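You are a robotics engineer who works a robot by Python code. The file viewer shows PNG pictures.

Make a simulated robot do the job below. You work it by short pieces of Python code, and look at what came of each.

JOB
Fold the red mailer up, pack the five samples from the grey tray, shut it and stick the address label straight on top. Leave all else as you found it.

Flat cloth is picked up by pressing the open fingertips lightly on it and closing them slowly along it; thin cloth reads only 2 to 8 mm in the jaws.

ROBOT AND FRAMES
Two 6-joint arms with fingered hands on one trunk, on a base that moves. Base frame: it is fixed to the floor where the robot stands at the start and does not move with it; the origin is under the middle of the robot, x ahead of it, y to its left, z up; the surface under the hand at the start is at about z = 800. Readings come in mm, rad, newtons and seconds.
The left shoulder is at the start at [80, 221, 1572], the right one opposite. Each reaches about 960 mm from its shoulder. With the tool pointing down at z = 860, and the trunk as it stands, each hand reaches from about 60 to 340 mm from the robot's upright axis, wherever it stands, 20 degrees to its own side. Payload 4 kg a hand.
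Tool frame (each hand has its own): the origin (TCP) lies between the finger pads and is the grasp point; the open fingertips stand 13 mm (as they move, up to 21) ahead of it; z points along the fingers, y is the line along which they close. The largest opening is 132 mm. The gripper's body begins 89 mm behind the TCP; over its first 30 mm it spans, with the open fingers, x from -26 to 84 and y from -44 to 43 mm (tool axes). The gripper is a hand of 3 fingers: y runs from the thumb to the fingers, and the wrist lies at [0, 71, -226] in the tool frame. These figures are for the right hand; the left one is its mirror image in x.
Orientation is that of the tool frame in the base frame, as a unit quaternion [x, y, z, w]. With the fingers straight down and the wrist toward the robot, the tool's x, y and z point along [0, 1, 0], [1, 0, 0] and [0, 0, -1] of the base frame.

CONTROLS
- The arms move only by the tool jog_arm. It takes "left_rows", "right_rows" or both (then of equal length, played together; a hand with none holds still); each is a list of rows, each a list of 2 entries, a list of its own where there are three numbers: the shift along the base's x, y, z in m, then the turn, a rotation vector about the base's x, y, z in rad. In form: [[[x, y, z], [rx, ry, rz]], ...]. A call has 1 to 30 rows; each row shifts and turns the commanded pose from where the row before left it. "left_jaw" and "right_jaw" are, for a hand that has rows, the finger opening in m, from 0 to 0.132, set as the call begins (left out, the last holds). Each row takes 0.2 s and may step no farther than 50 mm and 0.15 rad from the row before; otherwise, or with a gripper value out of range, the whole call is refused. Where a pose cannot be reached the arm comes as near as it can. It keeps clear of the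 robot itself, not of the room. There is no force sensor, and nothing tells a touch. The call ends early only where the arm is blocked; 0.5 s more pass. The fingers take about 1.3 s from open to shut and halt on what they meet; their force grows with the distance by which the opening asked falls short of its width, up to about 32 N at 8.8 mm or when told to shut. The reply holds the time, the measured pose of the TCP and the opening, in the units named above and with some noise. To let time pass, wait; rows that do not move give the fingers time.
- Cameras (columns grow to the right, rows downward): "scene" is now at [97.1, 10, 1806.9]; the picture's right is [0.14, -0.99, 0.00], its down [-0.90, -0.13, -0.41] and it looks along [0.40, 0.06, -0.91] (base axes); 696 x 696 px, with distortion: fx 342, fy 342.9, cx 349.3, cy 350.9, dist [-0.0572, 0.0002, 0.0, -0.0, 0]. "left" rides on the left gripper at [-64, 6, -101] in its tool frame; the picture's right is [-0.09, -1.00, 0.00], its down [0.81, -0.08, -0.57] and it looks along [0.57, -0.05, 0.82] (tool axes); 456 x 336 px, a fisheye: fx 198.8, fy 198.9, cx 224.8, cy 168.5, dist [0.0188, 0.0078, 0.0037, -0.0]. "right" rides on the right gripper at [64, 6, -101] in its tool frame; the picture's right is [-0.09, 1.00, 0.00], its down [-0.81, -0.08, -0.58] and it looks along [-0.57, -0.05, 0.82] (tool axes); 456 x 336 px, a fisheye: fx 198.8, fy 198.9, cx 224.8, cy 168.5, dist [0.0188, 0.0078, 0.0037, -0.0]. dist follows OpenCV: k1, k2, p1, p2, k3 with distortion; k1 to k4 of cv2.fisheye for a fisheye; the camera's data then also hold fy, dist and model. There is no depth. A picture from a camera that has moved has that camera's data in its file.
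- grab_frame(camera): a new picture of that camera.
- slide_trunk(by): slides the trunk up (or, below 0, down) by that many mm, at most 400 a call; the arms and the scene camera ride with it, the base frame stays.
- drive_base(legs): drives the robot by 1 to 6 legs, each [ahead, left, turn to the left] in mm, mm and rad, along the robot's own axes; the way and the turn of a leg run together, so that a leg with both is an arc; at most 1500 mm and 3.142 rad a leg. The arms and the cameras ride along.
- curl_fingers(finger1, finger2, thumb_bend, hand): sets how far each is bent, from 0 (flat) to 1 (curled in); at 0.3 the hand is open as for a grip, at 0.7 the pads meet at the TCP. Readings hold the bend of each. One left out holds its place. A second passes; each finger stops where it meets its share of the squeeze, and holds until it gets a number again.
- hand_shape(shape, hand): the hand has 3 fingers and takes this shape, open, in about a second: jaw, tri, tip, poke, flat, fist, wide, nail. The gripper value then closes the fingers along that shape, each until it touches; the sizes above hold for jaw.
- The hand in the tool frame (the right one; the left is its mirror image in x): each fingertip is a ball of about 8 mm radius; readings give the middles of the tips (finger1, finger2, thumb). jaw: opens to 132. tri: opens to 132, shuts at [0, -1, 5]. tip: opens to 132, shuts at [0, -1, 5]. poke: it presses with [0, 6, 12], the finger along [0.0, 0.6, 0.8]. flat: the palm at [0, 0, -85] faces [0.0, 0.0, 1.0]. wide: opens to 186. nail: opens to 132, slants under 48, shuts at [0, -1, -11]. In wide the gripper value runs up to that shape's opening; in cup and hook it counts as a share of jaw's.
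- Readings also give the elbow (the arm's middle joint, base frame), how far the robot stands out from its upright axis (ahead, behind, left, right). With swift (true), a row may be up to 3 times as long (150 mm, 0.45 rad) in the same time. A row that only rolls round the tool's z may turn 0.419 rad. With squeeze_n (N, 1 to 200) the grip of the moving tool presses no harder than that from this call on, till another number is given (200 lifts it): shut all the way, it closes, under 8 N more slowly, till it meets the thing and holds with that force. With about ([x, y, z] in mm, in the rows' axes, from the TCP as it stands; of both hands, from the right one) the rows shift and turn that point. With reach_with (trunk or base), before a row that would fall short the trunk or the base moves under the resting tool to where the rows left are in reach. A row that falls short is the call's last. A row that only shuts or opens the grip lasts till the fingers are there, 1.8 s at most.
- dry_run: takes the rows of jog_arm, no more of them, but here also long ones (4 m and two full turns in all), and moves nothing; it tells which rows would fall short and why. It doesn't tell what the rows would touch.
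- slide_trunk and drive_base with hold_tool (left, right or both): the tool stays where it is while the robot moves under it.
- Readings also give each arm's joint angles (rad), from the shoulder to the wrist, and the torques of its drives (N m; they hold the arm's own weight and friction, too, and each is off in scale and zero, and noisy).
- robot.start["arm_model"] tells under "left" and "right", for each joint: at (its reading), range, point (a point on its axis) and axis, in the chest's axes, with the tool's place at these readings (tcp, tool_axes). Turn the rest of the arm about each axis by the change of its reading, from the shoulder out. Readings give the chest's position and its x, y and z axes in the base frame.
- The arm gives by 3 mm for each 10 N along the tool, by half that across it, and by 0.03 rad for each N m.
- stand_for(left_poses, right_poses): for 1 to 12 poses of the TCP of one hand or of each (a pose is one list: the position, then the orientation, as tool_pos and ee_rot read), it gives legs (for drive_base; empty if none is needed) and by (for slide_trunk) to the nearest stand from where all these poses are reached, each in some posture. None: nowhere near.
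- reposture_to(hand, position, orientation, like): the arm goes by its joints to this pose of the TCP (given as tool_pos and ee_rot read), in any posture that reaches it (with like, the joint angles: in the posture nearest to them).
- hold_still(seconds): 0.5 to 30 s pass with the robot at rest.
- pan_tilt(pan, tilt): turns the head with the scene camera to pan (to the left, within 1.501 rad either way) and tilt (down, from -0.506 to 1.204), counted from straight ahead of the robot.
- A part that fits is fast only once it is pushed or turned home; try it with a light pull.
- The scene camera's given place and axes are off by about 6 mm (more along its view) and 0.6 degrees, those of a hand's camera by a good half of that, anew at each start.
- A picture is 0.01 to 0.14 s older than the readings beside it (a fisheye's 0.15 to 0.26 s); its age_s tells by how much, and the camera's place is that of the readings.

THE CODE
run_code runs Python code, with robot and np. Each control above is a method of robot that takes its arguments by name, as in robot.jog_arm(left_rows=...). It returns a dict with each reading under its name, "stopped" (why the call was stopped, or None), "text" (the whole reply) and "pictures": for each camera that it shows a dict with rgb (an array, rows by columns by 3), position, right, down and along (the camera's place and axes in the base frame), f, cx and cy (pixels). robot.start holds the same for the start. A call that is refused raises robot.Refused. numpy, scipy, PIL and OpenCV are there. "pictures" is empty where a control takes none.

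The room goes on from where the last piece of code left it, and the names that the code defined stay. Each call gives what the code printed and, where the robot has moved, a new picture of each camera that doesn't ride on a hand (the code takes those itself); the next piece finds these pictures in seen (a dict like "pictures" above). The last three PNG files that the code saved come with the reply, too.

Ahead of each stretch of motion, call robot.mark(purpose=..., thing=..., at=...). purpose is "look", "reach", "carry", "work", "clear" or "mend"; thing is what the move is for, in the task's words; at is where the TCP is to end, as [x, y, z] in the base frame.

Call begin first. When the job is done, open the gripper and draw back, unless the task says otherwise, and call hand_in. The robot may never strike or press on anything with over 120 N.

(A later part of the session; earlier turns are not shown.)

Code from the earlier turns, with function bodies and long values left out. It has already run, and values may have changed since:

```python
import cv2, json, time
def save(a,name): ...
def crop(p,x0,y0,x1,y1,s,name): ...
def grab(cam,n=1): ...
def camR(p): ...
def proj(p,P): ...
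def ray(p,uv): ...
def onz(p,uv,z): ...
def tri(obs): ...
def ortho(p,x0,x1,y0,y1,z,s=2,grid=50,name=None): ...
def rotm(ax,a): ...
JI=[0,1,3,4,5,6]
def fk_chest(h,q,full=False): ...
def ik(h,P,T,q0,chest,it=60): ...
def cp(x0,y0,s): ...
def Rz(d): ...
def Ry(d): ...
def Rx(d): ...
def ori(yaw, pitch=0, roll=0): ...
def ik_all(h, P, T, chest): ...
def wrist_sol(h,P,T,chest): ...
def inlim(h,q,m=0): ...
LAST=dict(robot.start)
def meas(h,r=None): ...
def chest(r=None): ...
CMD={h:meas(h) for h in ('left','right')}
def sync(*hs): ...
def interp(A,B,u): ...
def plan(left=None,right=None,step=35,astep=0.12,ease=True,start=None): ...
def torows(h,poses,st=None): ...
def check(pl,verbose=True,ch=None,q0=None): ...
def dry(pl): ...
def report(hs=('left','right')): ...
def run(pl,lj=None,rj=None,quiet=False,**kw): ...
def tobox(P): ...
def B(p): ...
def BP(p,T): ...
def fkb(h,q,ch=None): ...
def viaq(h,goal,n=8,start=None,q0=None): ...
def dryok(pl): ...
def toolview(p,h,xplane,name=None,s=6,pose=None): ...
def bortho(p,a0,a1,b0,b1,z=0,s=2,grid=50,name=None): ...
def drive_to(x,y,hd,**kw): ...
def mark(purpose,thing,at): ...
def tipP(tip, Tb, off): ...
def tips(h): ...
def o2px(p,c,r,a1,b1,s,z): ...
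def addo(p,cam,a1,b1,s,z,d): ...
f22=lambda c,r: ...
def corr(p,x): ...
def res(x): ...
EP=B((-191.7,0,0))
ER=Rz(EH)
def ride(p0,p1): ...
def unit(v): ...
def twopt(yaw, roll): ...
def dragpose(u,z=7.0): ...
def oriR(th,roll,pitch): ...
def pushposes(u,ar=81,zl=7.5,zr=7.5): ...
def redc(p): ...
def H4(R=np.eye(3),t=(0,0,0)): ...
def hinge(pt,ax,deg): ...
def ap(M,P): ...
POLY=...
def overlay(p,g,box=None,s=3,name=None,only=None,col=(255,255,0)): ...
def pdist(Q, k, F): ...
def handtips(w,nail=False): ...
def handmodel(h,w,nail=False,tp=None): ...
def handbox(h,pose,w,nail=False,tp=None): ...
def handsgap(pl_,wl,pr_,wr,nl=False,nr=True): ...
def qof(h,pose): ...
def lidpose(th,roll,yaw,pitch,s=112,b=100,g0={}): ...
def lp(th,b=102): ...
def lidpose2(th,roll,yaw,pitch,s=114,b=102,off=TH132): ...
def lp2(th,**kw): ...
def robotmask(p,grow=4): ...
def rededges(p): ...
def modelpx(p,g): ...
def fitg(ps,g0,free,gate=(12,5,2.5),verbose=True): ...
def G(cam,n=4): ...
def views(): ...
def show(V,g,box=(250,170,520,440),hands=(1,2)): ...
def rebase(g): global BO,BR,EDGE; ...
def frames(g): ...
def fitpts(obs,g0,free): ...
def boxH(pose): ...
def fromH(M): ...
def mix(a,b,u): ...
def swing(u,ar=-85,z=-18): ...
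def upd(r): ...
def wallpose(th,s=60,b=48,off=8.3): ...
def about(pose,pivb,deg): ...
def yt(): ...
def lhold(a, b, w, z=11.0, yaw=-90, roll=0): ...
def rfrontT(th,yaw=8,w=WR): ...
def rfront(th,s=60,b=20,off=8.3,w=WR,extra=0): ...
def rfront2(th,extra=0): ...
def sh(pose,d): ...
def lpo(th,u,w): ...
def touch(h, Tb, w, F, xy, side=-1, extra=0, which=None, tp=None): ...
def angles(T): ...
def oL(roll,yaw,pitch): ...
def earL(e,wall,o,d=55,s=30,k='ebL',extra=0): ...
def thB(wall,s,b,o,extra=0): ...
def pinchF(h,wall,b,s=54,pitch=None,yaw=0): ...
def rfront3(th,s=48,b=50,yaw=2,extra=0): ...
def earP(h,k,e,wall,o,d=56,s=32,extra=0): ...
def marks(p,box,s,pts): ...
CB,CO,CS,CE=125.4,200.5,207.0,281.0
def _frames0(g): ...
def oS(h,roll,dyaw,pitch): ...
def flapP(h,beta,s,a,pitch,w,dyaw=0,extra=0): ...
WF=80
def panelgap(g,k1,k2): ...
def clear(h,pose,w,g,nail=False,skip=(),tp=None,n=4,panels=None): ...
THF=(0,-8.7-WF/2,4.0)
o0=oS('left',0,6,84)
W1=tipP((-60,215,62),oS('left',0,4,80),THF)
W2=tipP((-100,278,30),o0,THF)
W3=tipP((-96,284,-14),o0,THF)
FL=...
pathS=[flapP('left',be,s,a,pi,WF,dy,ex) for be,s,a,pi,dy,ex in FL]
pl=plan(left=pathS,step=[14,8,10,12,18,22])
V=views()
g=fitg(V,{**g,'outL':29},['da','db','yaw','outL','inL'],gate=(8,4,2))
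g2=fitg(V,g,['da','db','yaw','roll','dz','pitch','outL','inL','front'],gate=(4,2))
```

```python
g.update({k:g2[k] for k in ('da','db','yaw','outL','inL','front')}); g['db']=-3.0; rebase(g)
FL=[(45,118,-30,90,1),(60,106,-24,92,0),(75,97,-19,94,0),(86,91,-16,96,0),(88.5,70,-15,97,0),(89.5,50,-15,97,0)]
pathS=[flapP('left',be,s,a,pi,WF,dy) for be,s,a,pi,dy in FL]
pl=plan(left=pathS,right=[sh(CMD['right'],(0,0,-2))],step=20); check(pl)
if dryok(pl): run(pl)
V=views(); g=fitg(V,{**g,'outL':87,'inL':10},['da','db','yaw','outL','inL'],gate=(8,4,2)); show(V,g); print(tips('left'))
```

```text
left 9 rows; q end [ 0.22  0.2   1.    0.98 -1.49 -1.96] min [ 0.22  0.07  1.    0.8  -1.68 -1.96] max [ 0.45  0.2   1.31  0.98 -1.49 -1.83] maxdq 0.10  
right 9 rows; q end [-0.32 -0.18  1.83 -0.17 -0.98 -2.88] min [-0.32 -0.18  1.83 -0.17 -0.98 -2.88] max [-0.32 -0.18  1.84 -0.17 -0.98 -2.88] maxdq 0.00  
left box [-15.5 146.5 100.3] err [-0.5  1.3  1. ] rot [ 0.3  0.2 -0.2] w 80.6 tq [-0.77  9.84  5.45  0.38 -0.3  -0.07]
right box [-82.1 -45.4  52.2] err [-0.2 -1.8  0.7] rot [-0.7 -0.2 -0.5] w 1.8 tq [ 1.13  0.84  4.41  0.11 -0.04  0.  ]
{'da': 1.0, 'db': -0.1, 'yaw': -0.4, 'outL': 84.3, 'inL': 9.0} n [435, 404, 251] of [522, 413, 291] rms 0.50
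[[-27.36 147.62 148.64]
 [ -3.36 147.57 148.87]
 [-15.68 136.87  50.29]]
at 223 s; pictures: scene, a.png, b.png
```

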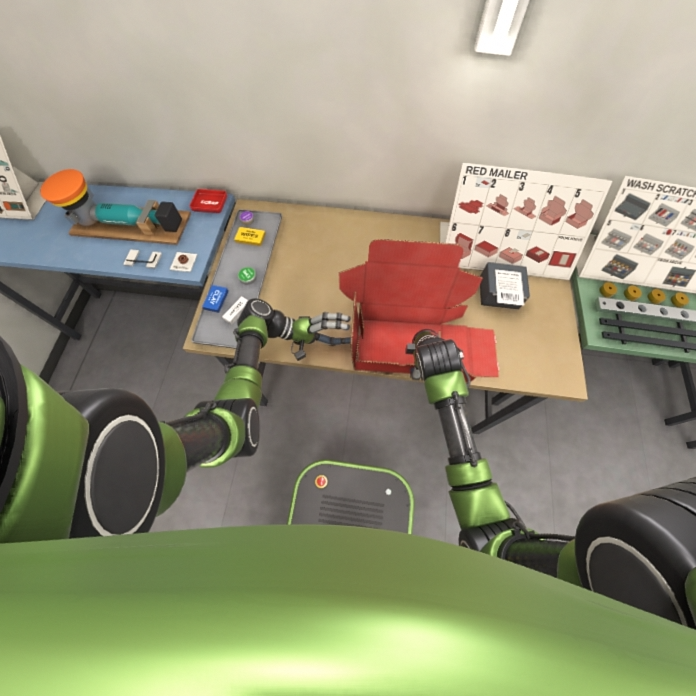

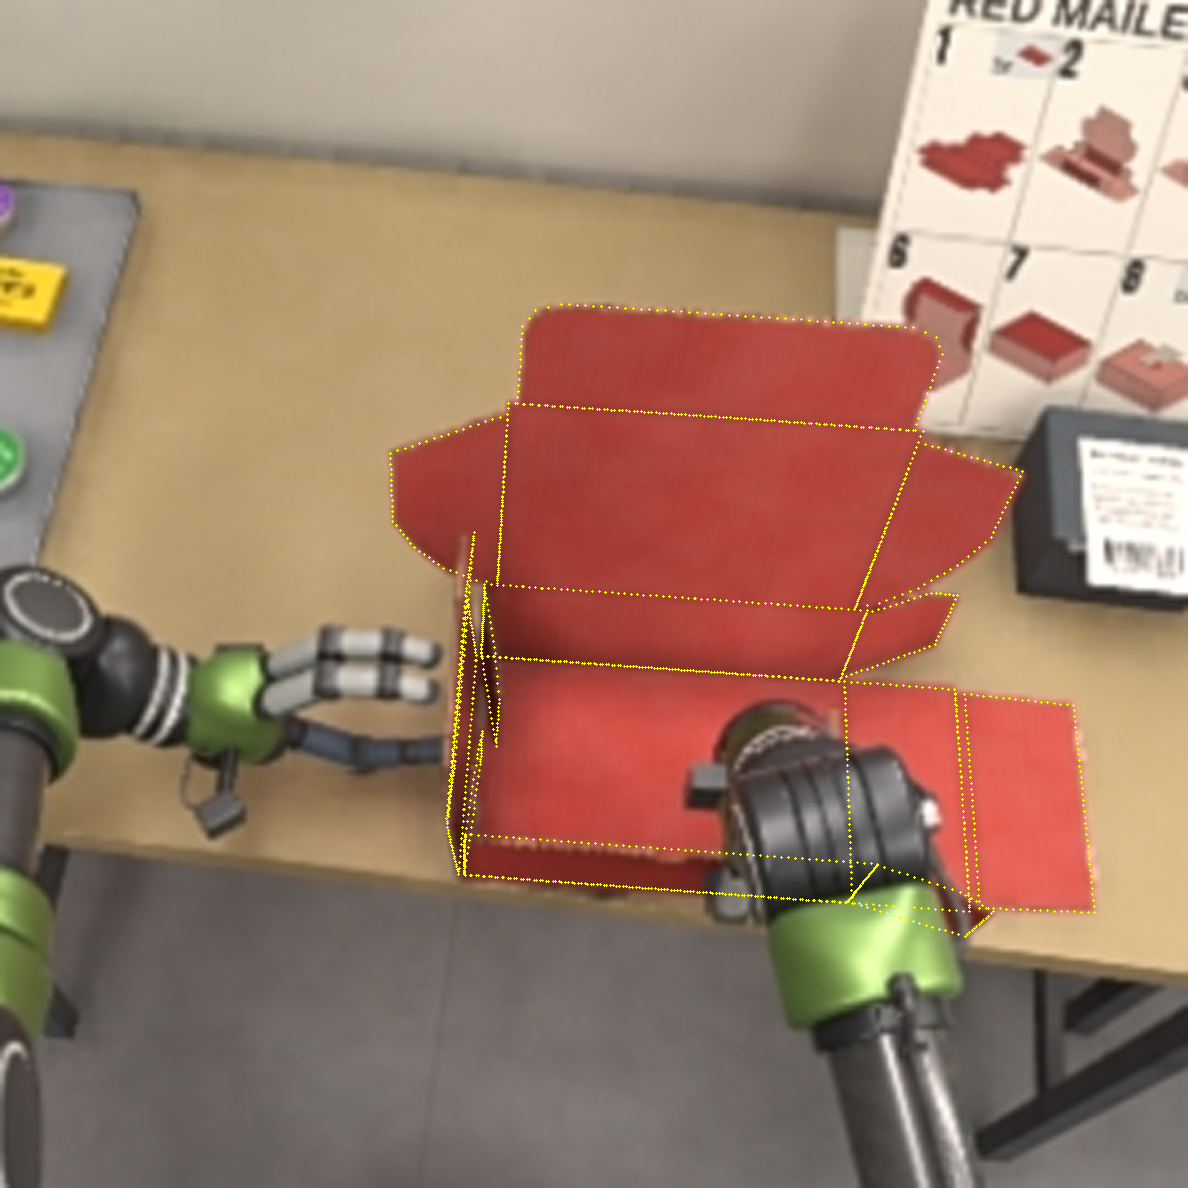

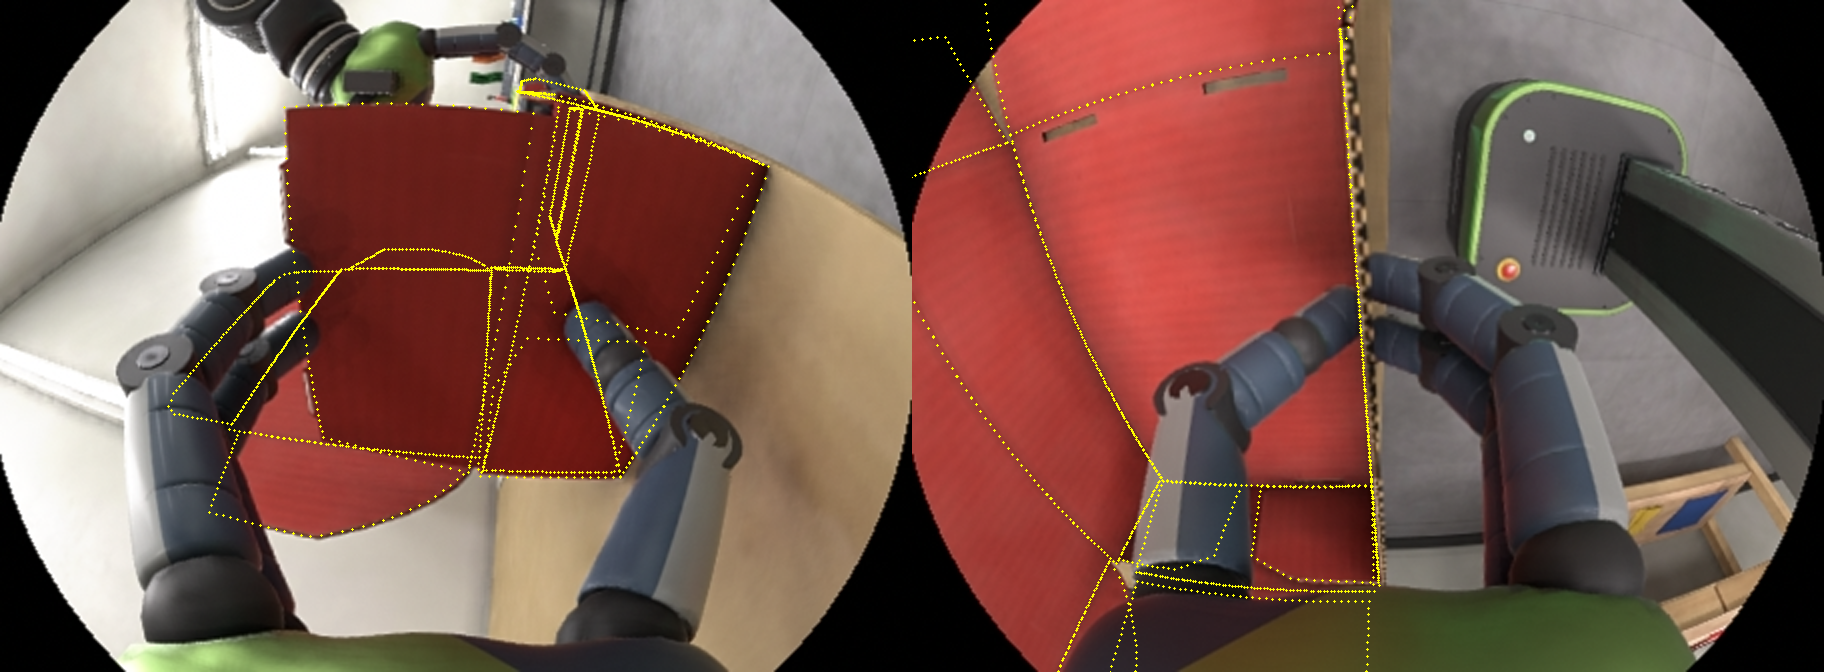

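```python
from scipy.optimize import brentq
def rollP(h,phi,zt,w,a=-15,bt=134.6,rr=None):
    sb=1 if h=='left' else -1; p=np.radians(phi)
    H2=np.array([CB,76.6])+6.5*np.array([-np.sin(p/2),np.cos(p/2)]); d=np.array([-np.sin(p),np.cos(p)]); n=np.array([np.cos(p),np.sin(p)])
    th=np.array([bt,zt]); D=w+16.9
    r=brentq(lambda r:np.linalg.norm(H2+r*d+9.5*n-th)-D,max(0,(th-H2)@d),120); f=H2+r*d+9.5*n
    pitch=np.degrees(np.arctan2(f[1]-th[1],th[0]-f[0]))
    return tipP((a,sb*bt,zt),oS(h,0,0,pitch),(0,-8.9-w/2,4.4)),r,pitch,f
RL=[(5,66),(20,66),(40,66),(60,65),(80,62),(100,58),(120,53),(138,47)]
pathR=[]
for phi,zt in RL:
    P_,r,pi,f=rollP('left',phi,zt,50); pathR.append(P_); gg={**g,'outL':90,'stripL':phi/2,'inL':phi/2}; q=qof('left',P_)
    print(phi,'r %.0f pitch %.0f'%(r,pi),f.round(),clear('left',P_,50,gg,n=3,skip=('thtip','f1tip','f2tip')),handsgap(P_,50,CMD['right'],0,nr=False),None if q is None else q[JI].round(2))
```

```text
5 r 49 pitch 86 [130. 133.] [('inL/f1mid', 16.8), ('outL/thmid', 17.1), ('stripL/thmid', 23.0)] (143, 'f1tip', 'palm') [ 0.17  0.13  1.22  0.81 -1.49 -1.79]
20 r 47 pitch 75 [117. 131.] [('inL/f1mid', 17.4), ('outL/thmid', 18.4), ('stripL/thmid', 22.2)] (131, 'f1tip', 'palm') [ 0.1   0.1   1.39  0.61 -1.52 -1.64]
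40 r 46 pitch 60 [101. 124.] [('inL/f1mid', 18.1), ('outL/thmid', 18.9), ('stripL/thmid', 20.6)] (117, 'f1tip', 'palm') [-0.02  0.08  1.54  0.35 -1.59 -1.47]
60 r 45 pitch 46 [ 88. 113.] [('outL/thmid', 18.2), ('inL/f1mid', 18.7), ('stripL/thmid', 18.8)] (107, 'f1mid', 'palm') [-0.15  0.11  1.59  0.1  -1.68 -1.34]
80 r 45 pitch 33 [79. 99.] [('outL/thmid', 16.5), ('stripL/thmid', 16.9), ('inL/f1mid', 19.2)] (92, 'f1mid', 'palm') [-0.27  0.15  1.58 -0.11 -1.76 -1.25]
100 r 47 pitch 21 [72. 82.] [('outL/thmid', 14.0), ('stripL/thmid', 14.6), ('inL/f2mid', 19.3)] (78, 'f1mid', 'palm') [-0.38  0.2   1.5  -0.31 -1.84 -1.18]
120 r 54 pitch 7 [68. 61.] [('outL/thmid', 10.3), ('stripL/thmid', 11.4), ('inL/thmid', 17.8)] (58, 'wrist', 'wrist') [-0.49  0.29  1.34 -0.51 -1.91 -1.11]
138 r 65 pitch -9 [69. 37.] [('outL/thmid', 5.3), ('stripL/thmid', 8.3), ('efL/thmid', 13.3)] (10, 'wrist', 'palm') [-0.59  0.42  1.04 -0.7  -1.97 -1.01]
at 223 s; pictures: none, as the robot has not moved
```

```python
for a in (-15,0,15):
  for phi,zt,w in ((138,44,47),(150,44,36),(165,44,22),(178,44,10)):
    P_,r,pi,f=rollP('left',phi,zt,w,a=a); gg={**g,'outL':90,'stripL':phi/2,'inL':phi/2,'back':88}; q=qof('left',P_)
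    print(a,phi,'r %.0f pitch %.0f'%(r,pi),f.round(),clear('left',P_,w,gg,n=1,panels=['lid','tuck','front','dustL'])[0],handsgap(P_,w,CMD['right'],0,nr=False),None if q is None else q[JI].round(2))
```

```text
-15 138 r 62 pitch -4 [71. 39.] ('table/f1tip', 31.2) (23, 'wrist', 'palm') [-0.56  0.37  1.13 -0.65 -1.94 -1.04]
-15 150 r 57 pitch -11 [83. 34.] ('table/f1tip', 26.0) (5, 'wrist', 'palm') [-0.59  0.42  1.01 -0.72 -1.97 -1.01]
-15 165 r 48 pitch -16 [97. 33.] ('table/f1tip', 25.0) (-6, 'wrist', 'palm') [-0.61  0.47  0.91 -0.78 -1.99 -0.98]
-15 178 r 38 pitch -10 [108.  39.] ('table/f1tip', 31.3) (16, 'wrist', 'palm') [-0.57  0.39  1.08 -0.73 -1.97 -1.05]
0 138 r 62 pitch -4 [71. 39.] ('tuck/wrist', 29.1) (32, 'wrist', 'palm') [-0.55  0.41  1.07 -0.65 -1.92 -1.04]
0 150 r 57 pitch -11 [83. 34.] ('table/f1tip', 26.0) (16, 'wrist', 'palm') [-0.58  0.47  0.94 -0.72 -1.94 -1.  ]
0 165 r 48 pitch -16 [97. 33.] ('table/f1tip', 25.0) (5, 'wrist', 'palm') [-0.59  0.51  0.83 -0.78 -1.95 -0.97]
0 178 r 38 pitch -10 [108.  39.] ('tuck/wrist', 28.7) (25, 'wrist', 'palm') [-0.55  0.43  1.02 -0.73 -1.94 -1.05]
15 138 r 62 pitch -4 [71. 39.] ('tuck/wrist', 14.1) (42, 'wrist', 'palm') [-0.53  0.46  1.   -0.65 -1.89 -1.04]
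15 150 r 57 pitch -11 [83. 34.] ('tuck/wrist', 13.5) (27, 'wrist', 'palm') [-0.56  0.52  0.86 -0.72 -1.9  -1.  ]
15 165 r 48 pitch -16 [97. 33.] ('tuck/wrist', 13.0) (18, 'wrist', 'palm') [-0.58  0.57  0.73 -0.78 -1.91 -0.96]
15 178 r 38 pitch -10 [108.  39.] ('tuck/wrist', 13.7) (36, 'wrist', 'palm') [-0.54  0.47  0.94 -0.73 -1.91 -1.04]
at 223 s; pictures: none, as the robot has not moved
```

```python
RL=[(5,66,-15),(20,66,-12),(40,66,-8),(60,65,-4),(80,62,0),(100,58,4)]
pathR=[rollP('left',phi,zt,50,a=a)[0] for phi,zt,a in RL]
first=[sh(CMD['left'],(0,-0.5,0)),interp(CMD['left'],pathR[0],0.3),interp(CMD['left'],pathR[0],0.65),pathR[0]]
pl={'left':first+plan(left=pathR[1:],step=15,astep=0.11,start={'left':pathR[0]})['left']}; check(pl)
mark('work','roll the left inner wall of the red mailer over the ears',rollP('left',170,40,16,a=4)[0][0])
if dryok(pl): run(pl,lj=50)
V=views(); g=fitg(V,{**g,'outL':89,'stripL':50,'inL':50},['da','db','yaw','back'],gate=(4,2)); show(V,g); print(tips('left'))
```

```text
left 16 rows; q end [-0.36  0.25  1.43 -0.31 -1.82 -1.2 ] min [-0.36  0.1   1.   -0.31 -1.82 -1.96] max [ 0.21  0.25  1.56  0.98 -1.49 -1.2 ] maxdq 0.10  
left box [  4.9 104.1  76.4] err [ 0.9 -0.4  2.2] rot [ 0.1 -0.3 -0.1] w 50.7 tq [ 0.02 11.74  5.57 -0.54  0.    0.12]
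{'da': 1.4, 'db': -0.8, 'yaw': -0.6, 'back': 86.0} n [330, 503, 250] of [425, 555, 291] rms 0.55
[[ -6.56  71.62  82.93]
 [ 16.44  71.66  83.55]
 [  5.08 134.07  61.02]]
at 227 s; pictures: scene, a.png, b.png
```

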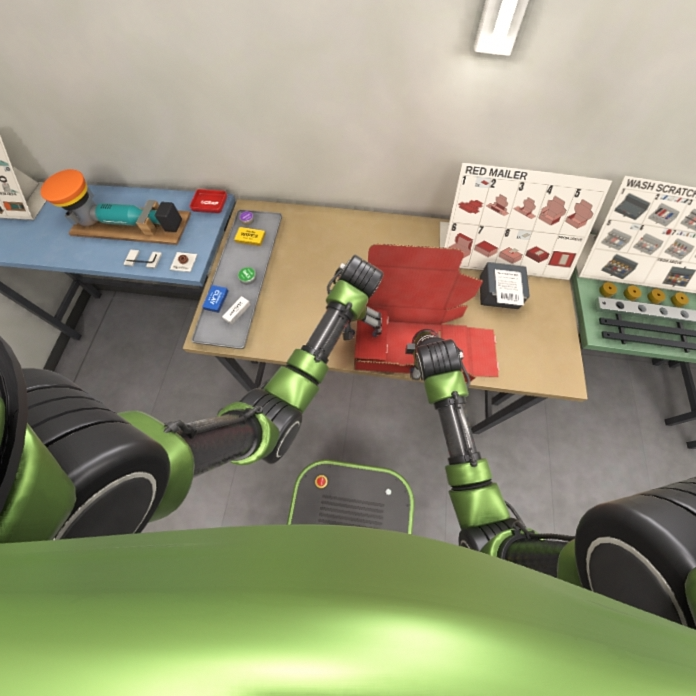

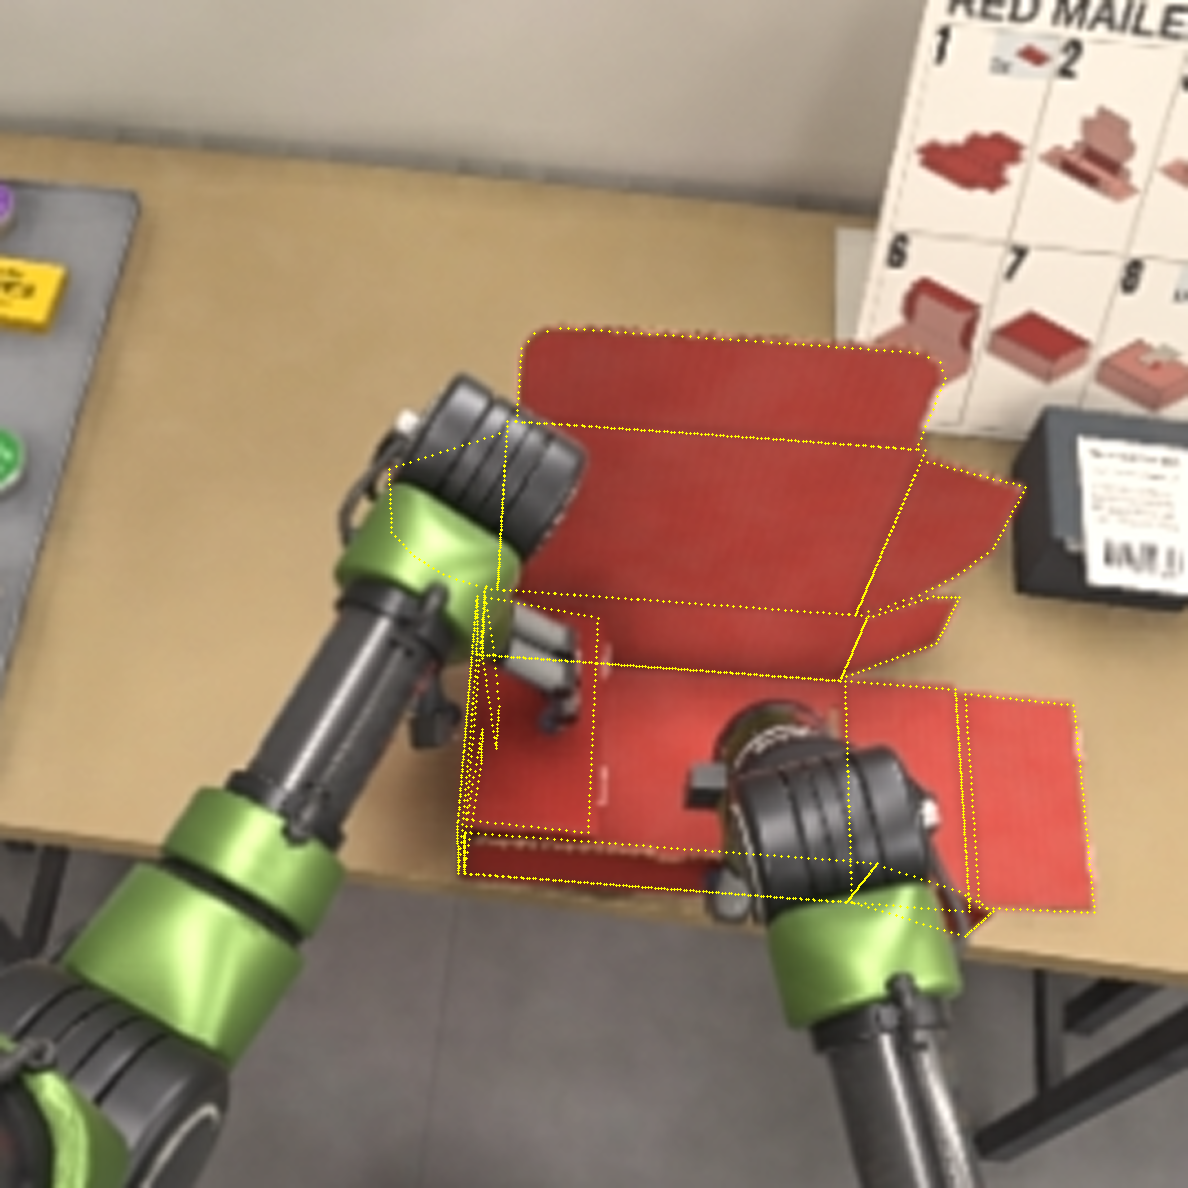

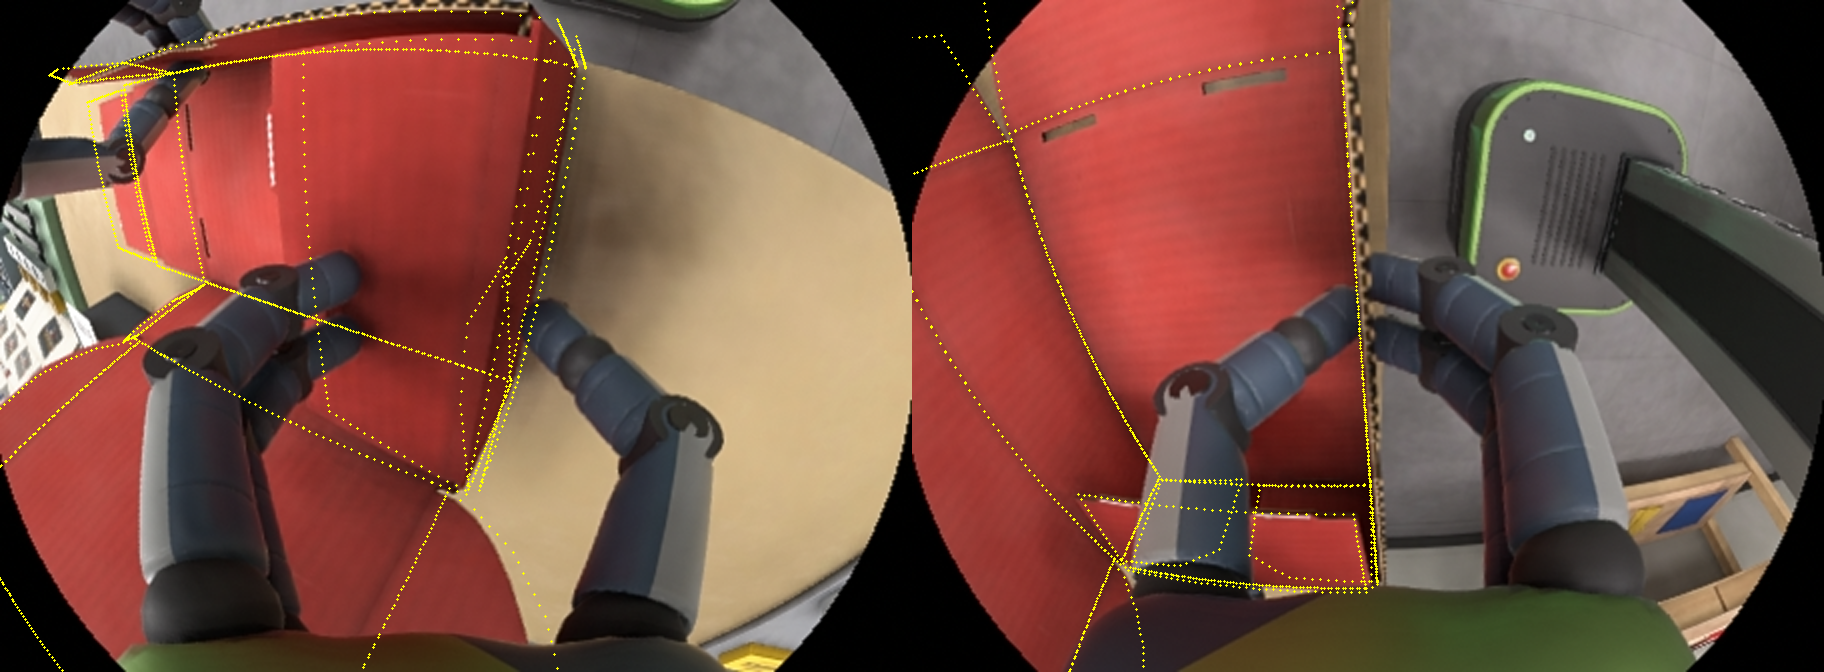

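```python
crop(V[1],120,0,320,260,5,'c.png')
g3=fitpts([(V[1],'inL',(74.5,281),(152.5,206)),(V[1],'inL',(-74.5,281),(138,29)),(V[1],'outL',(-80,200.5),(269,9)),(V[1],'outL',(-80,125.4),(288.5,33)),(V[2],'inL',(-74.5,281),((1355-912)/2,258)),(V[2],'inL',(74.5,281),((1078-912)/2,248))],g,['outL','stripL','inL','db'])
show(V,g3)
```

```text
{'outL': 93.1, 'stripL': 19.8, 'inL': 73.2, 'db': -3.8} [1.2 1.2 2.5 0.  0.8 2.1]
at 227 s; pictures: c.png, a.png, b.png
```

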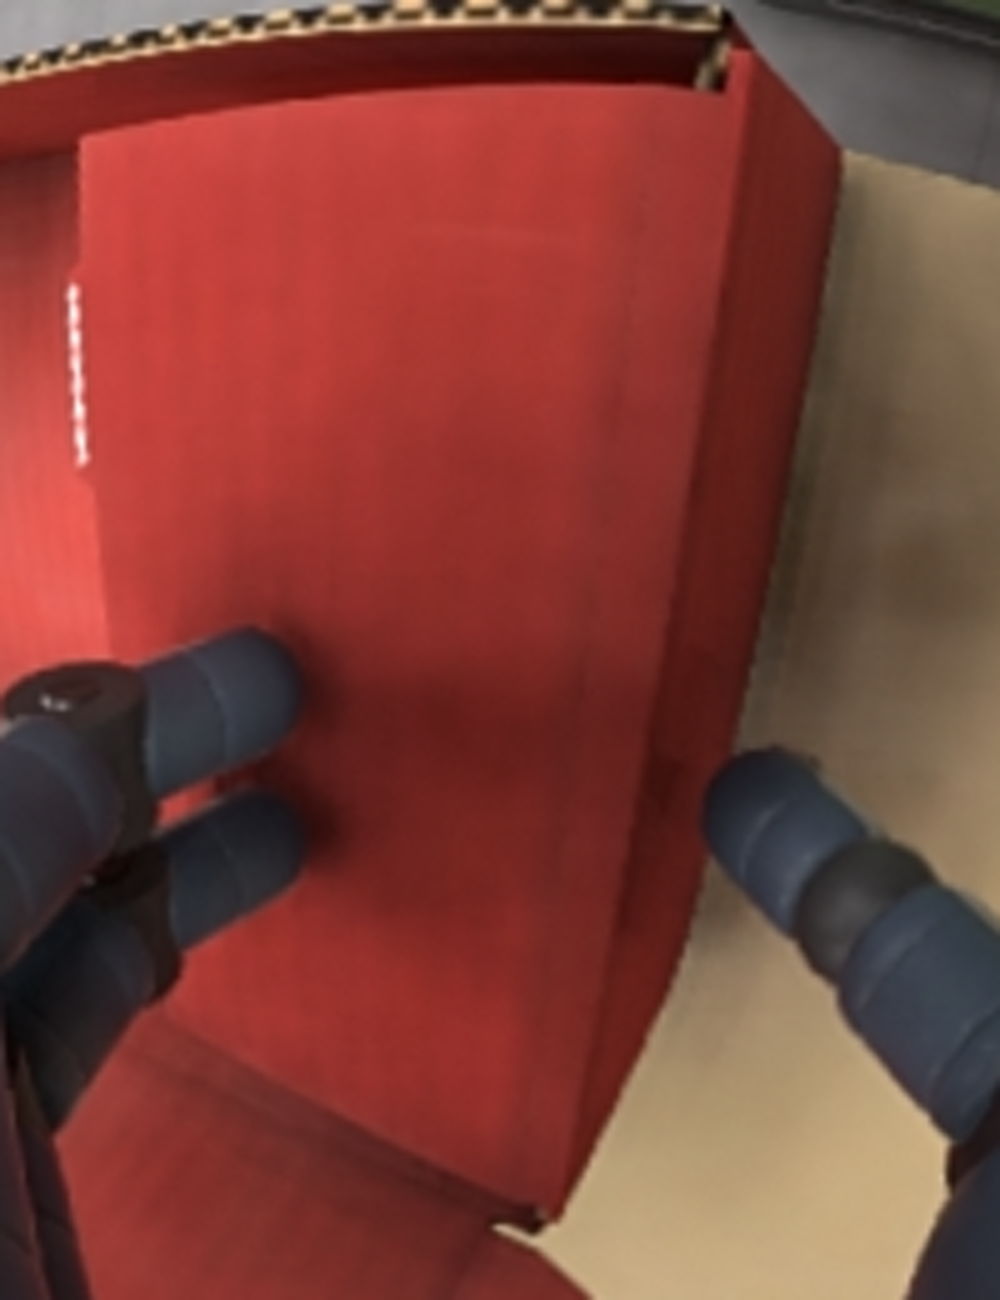

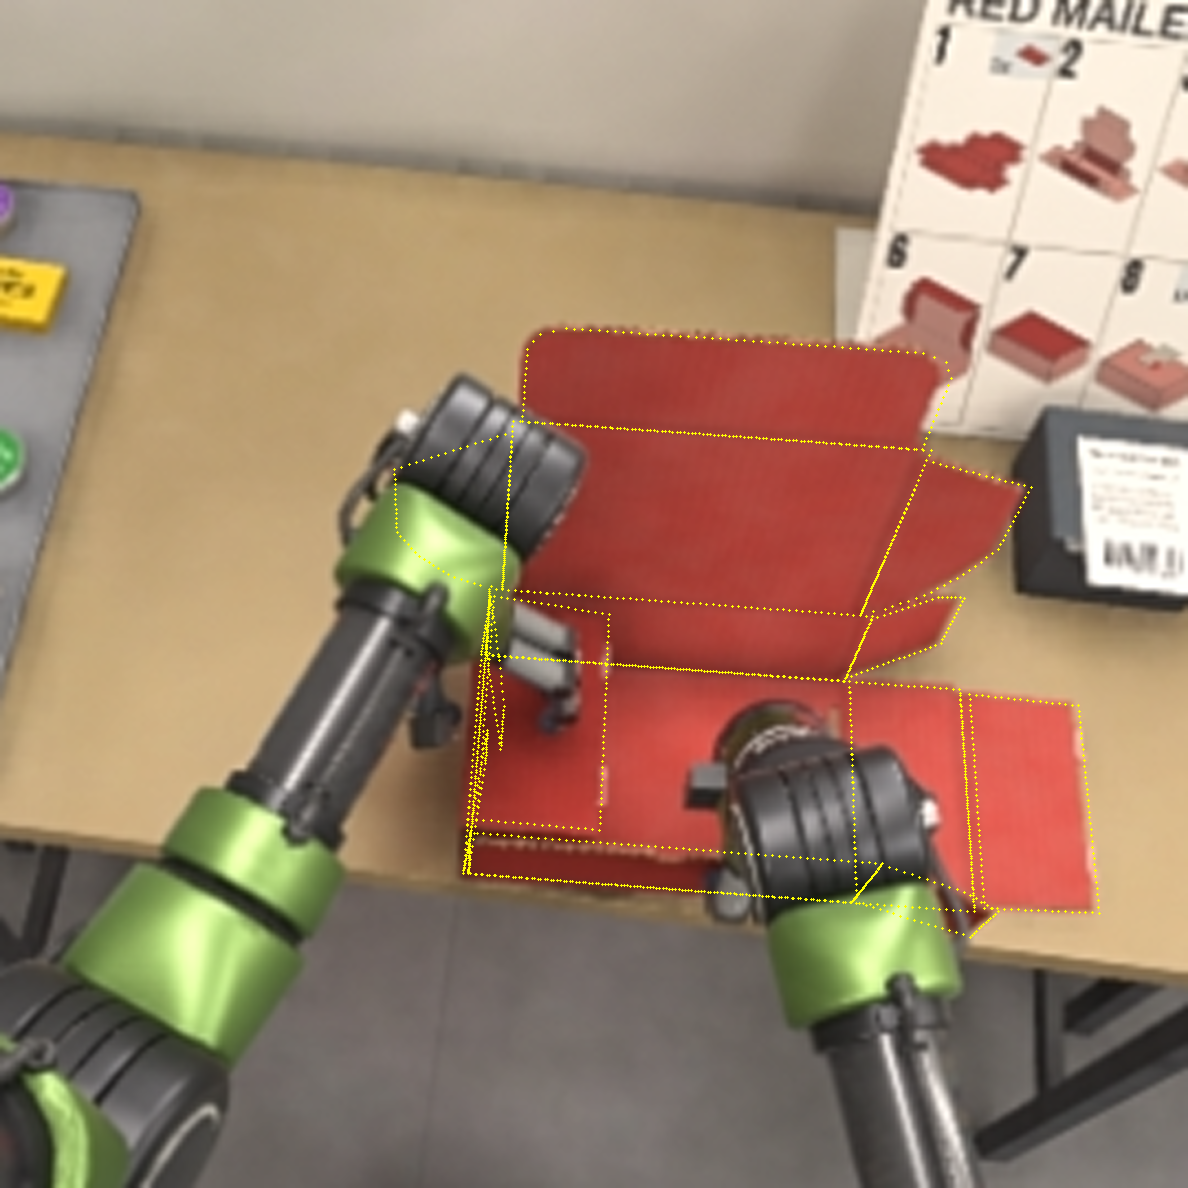

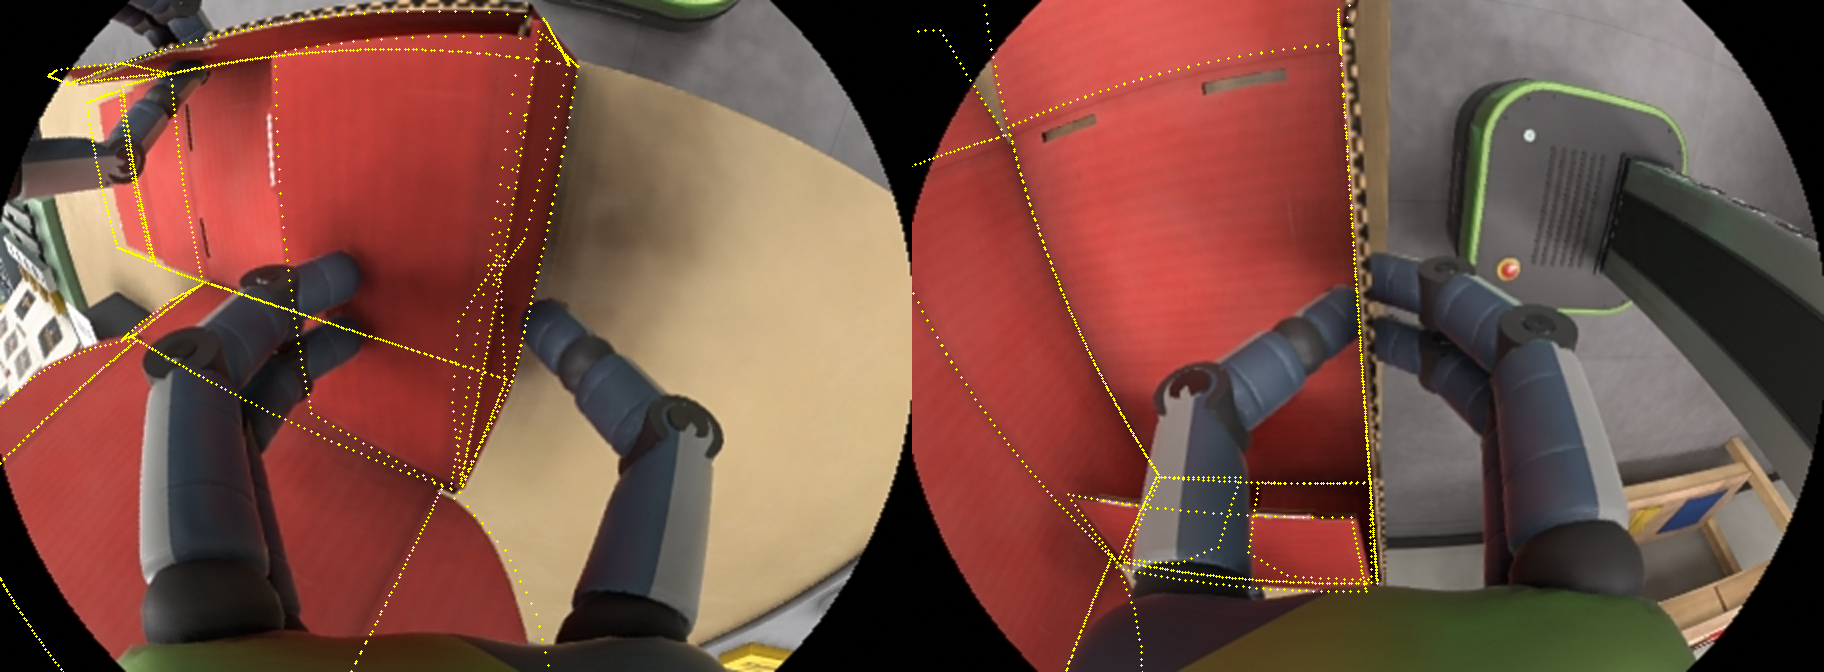

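```python
import time
V=views(); show(V,g)
save(np.hstack([cv2.resize(V[1]['rgb'],None,fx=2,fy=2,interpolation=cv2.INTER_CUBIC),cv2.resize(V[2]['rgb'],None,fx=2,fy=2,interpolation=cv2.INTER_CUBIC)]),'c.png')
report(); print(tips('left').round(1))
print(POLY)
```

```text
left box [  4.9 104.1  76.4] err [ 0.9 -0.4  2.2] rot [ 0.1 -0.3 -0.1] w 50.7 tq [ 0.02 11.74  5.57 -0.54  0.    0.12]
right box [-82.3 -45.5  52.1] err [-0.4 -1.9  0.6] rot [-0.6 -0.2 -0.4] w 1.8 tq [ 1.78  1.62  4.26 -0.26 -0.26 -0.17]
[[ -6.6  71.6  82.9]
 [ 16.4  71.7  83.6]
 [  5.1 134.1  61. ]]
{'base': [(-80, -125.3), (80, -125.3), (80, 125.3), (-80, 125.3)], 'front': [(-155, -122), (-80, -122), (-80, 122), (-155, 122)], 'back': [(80, -122), (156, -122), (156, 122), (80, 122)], 'lid': [(156, -114), (313.5, -114), (313.5, 114), (156, 114)], 'tuck': [(313.5, -109), (368, -109), (379, -103), (384, -90), (384, 90), (379, 103), (368, 109), (313.5, 109)], 'efL': [(-83, 122.0), (-83, 198.0), (-136, 198.0), (-150, 173.0), (-153, 122.0)], 'ebL': [(83, 122.0), (83, 198.0), (136, 198.0), (150, 173.0), (153, 122.0)], 'dustL': [(158, 114), (163, 128), (178, 149), (200, 167), (226, 180), (283, 180), (305, 114)], 'outL': [(-80, 125.4), (80, 125.4), (80, 200.5), (-80, 200.5)], 'stripL': [(-77, 200.5), (77, 200.5), (77, 207.0), (-77, 207.0)], 'inL': [(-77, 207.0), (77, 207.0), (74.5, 281.0), (-74.5, 281.0)], 'efR': [(-83, -122.0), (-83, -198.0), (-136, -198.0), (-150, -173.0), (-153, -122.0)], 'ebR': [(83, -122.0), (83, -198.0), (136, -198.0), (150, -173.0), (153, -122.0)], 'dustR': [(158, -114), (163, -128), (178, -149), (200, -167), (226, -180), (283, -180), (305, -114)], 'outR': [(-80, -125.4), (80, -125.4), (80, -200.5), (-80, -200.5)], 'stripR': [(-77, -200.5), (77, -200.5), (77, -207.0), (-77, -207.0)], 'inR':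 [(-77, -207.0), (77, -207.0), (74.5, -281.0), (-74.5, -281.0)]}
at 227 s; pictures: a.png, b.png, c.png
```

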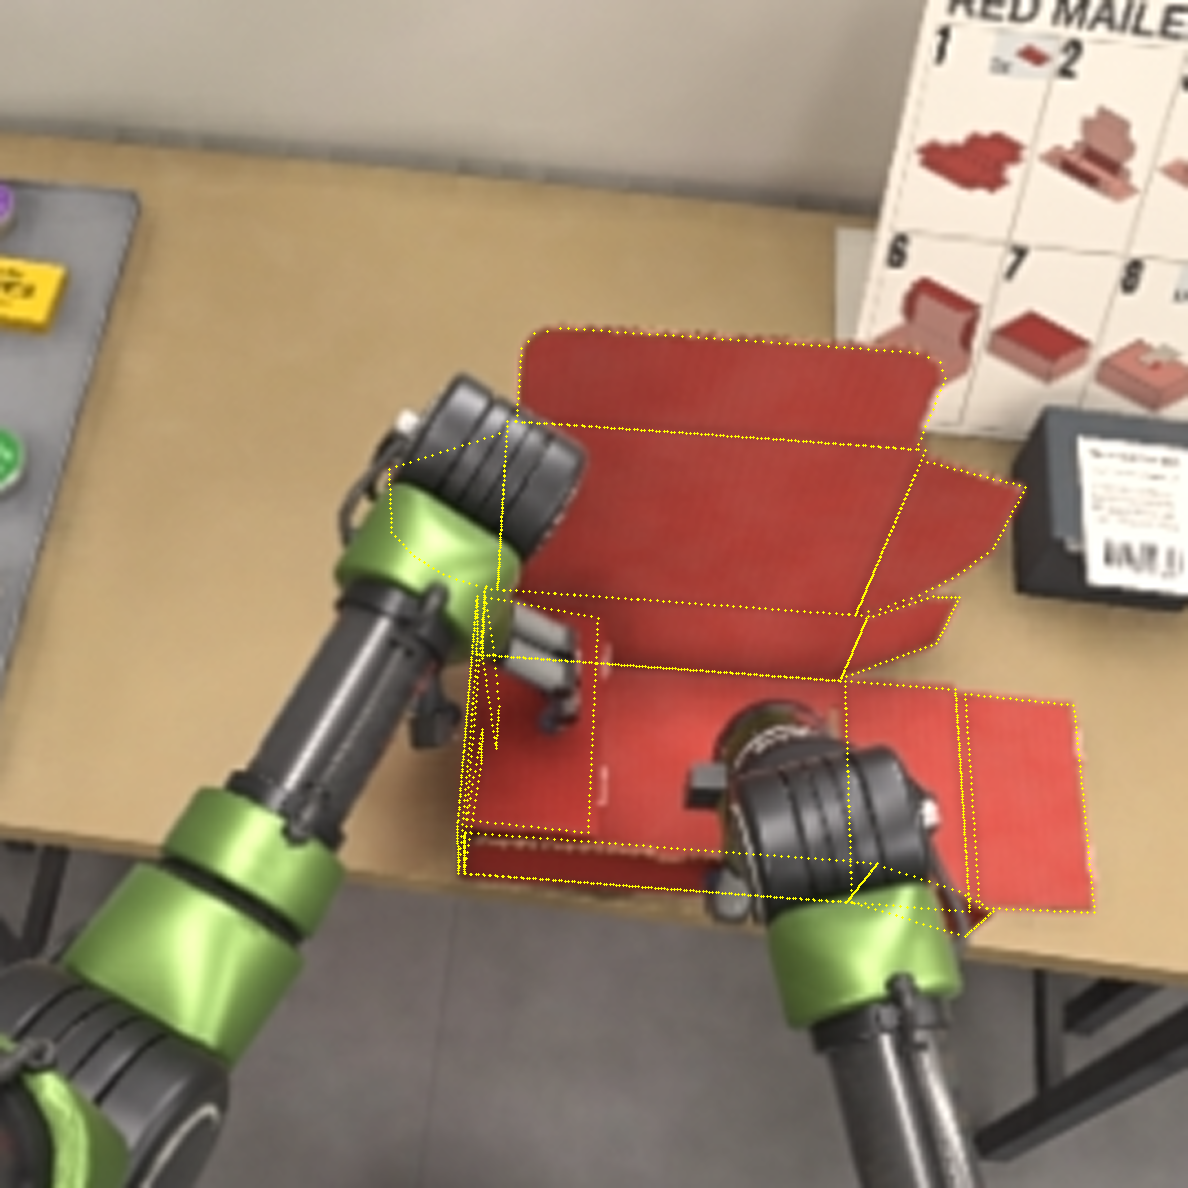

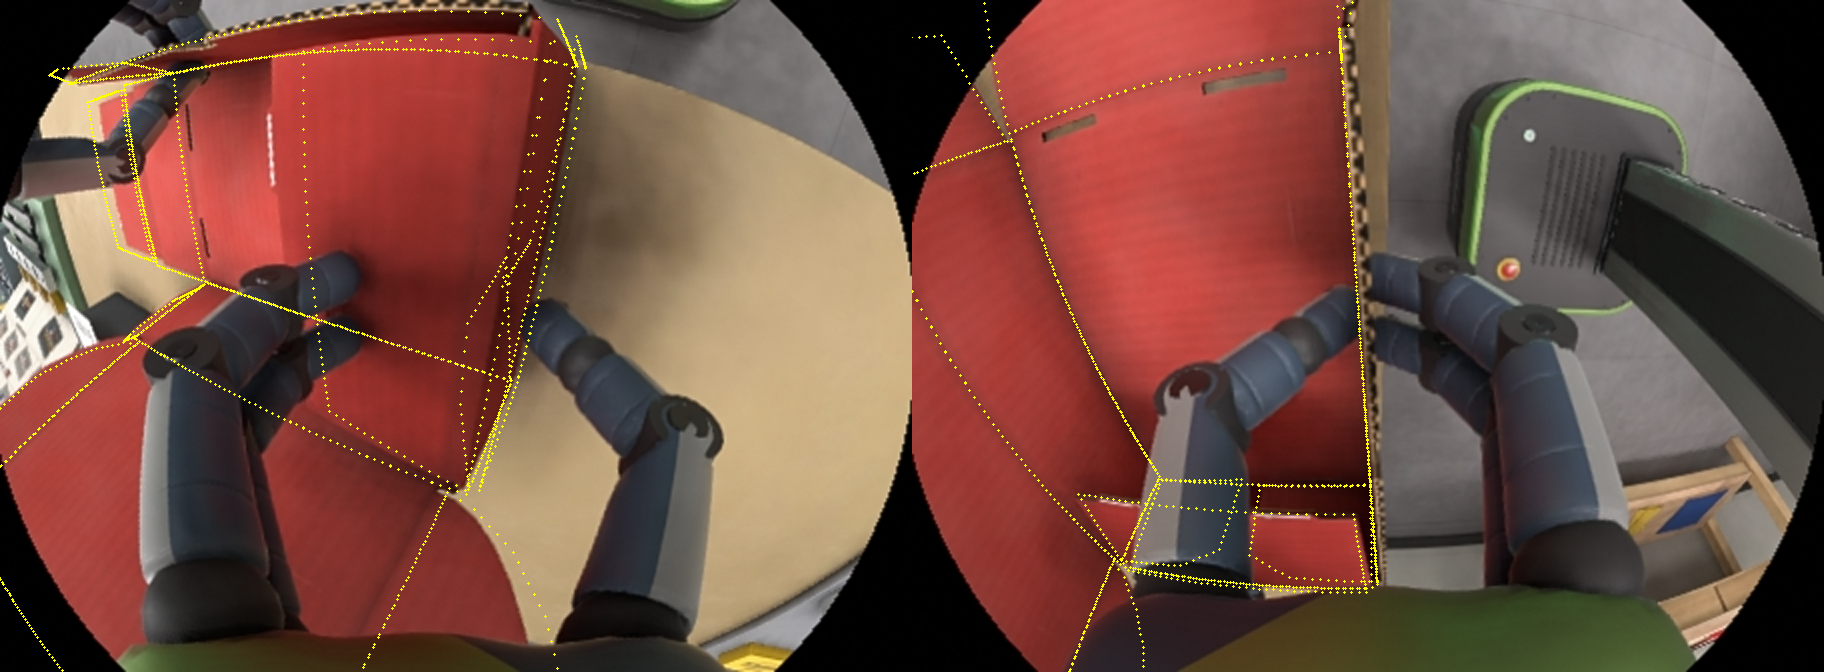

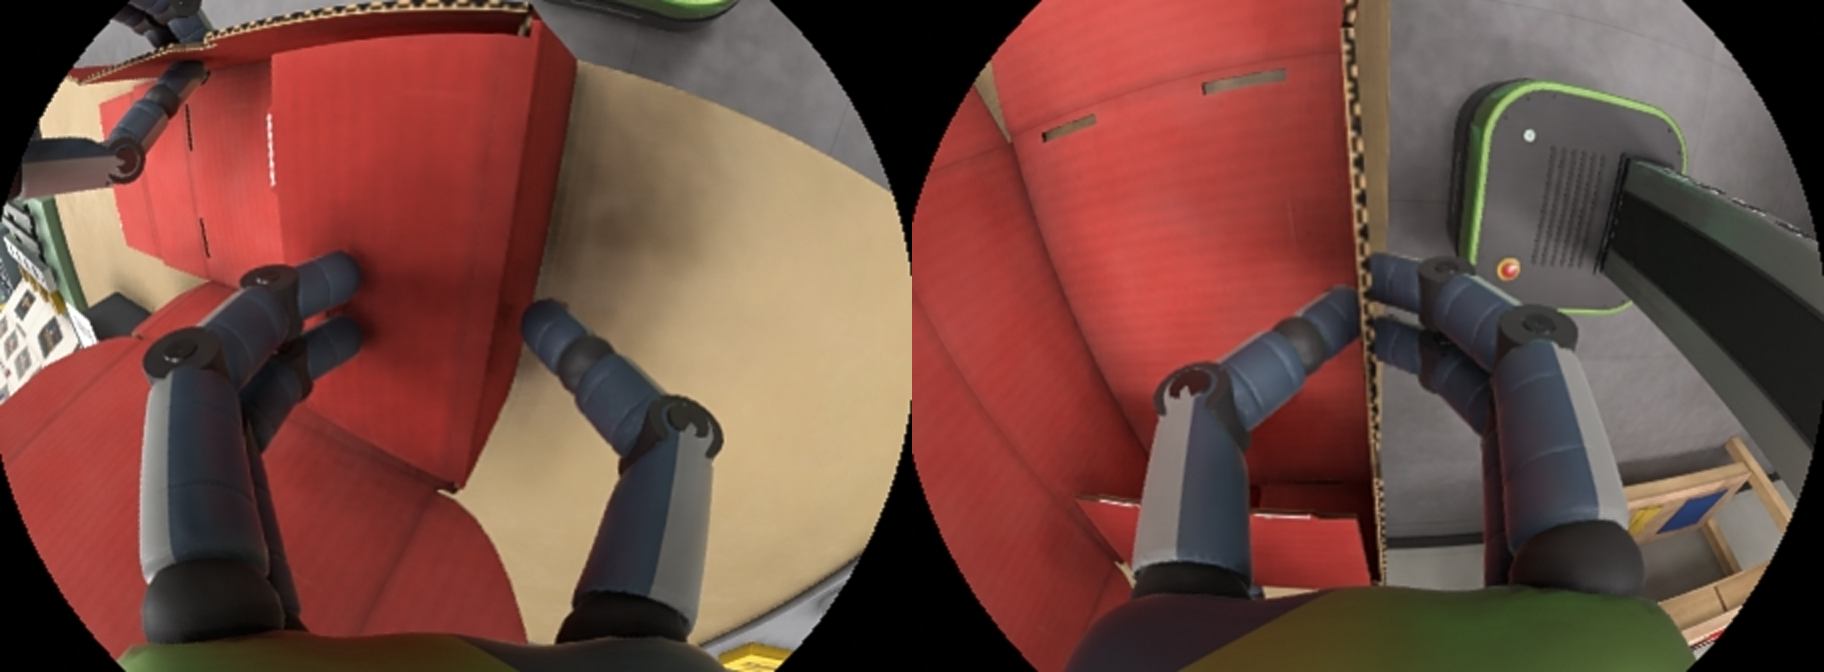

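```python
crop(V[1],(215,0,305,60),12,'a.png') if False else None
im=V[1]['rgb']
save(np.hstack([cv2.resize(im[0:70,220:300],None,fx=10,fy=10,interpolation=cv2.INTER_CUBIC),cv2.resize(im[200:270,190:270],None,fx=10,fy=10,interpolation=cv2.INTER_CUBIC)]),'a.png')
```

```text
at 227 s; pictures: a.png
```

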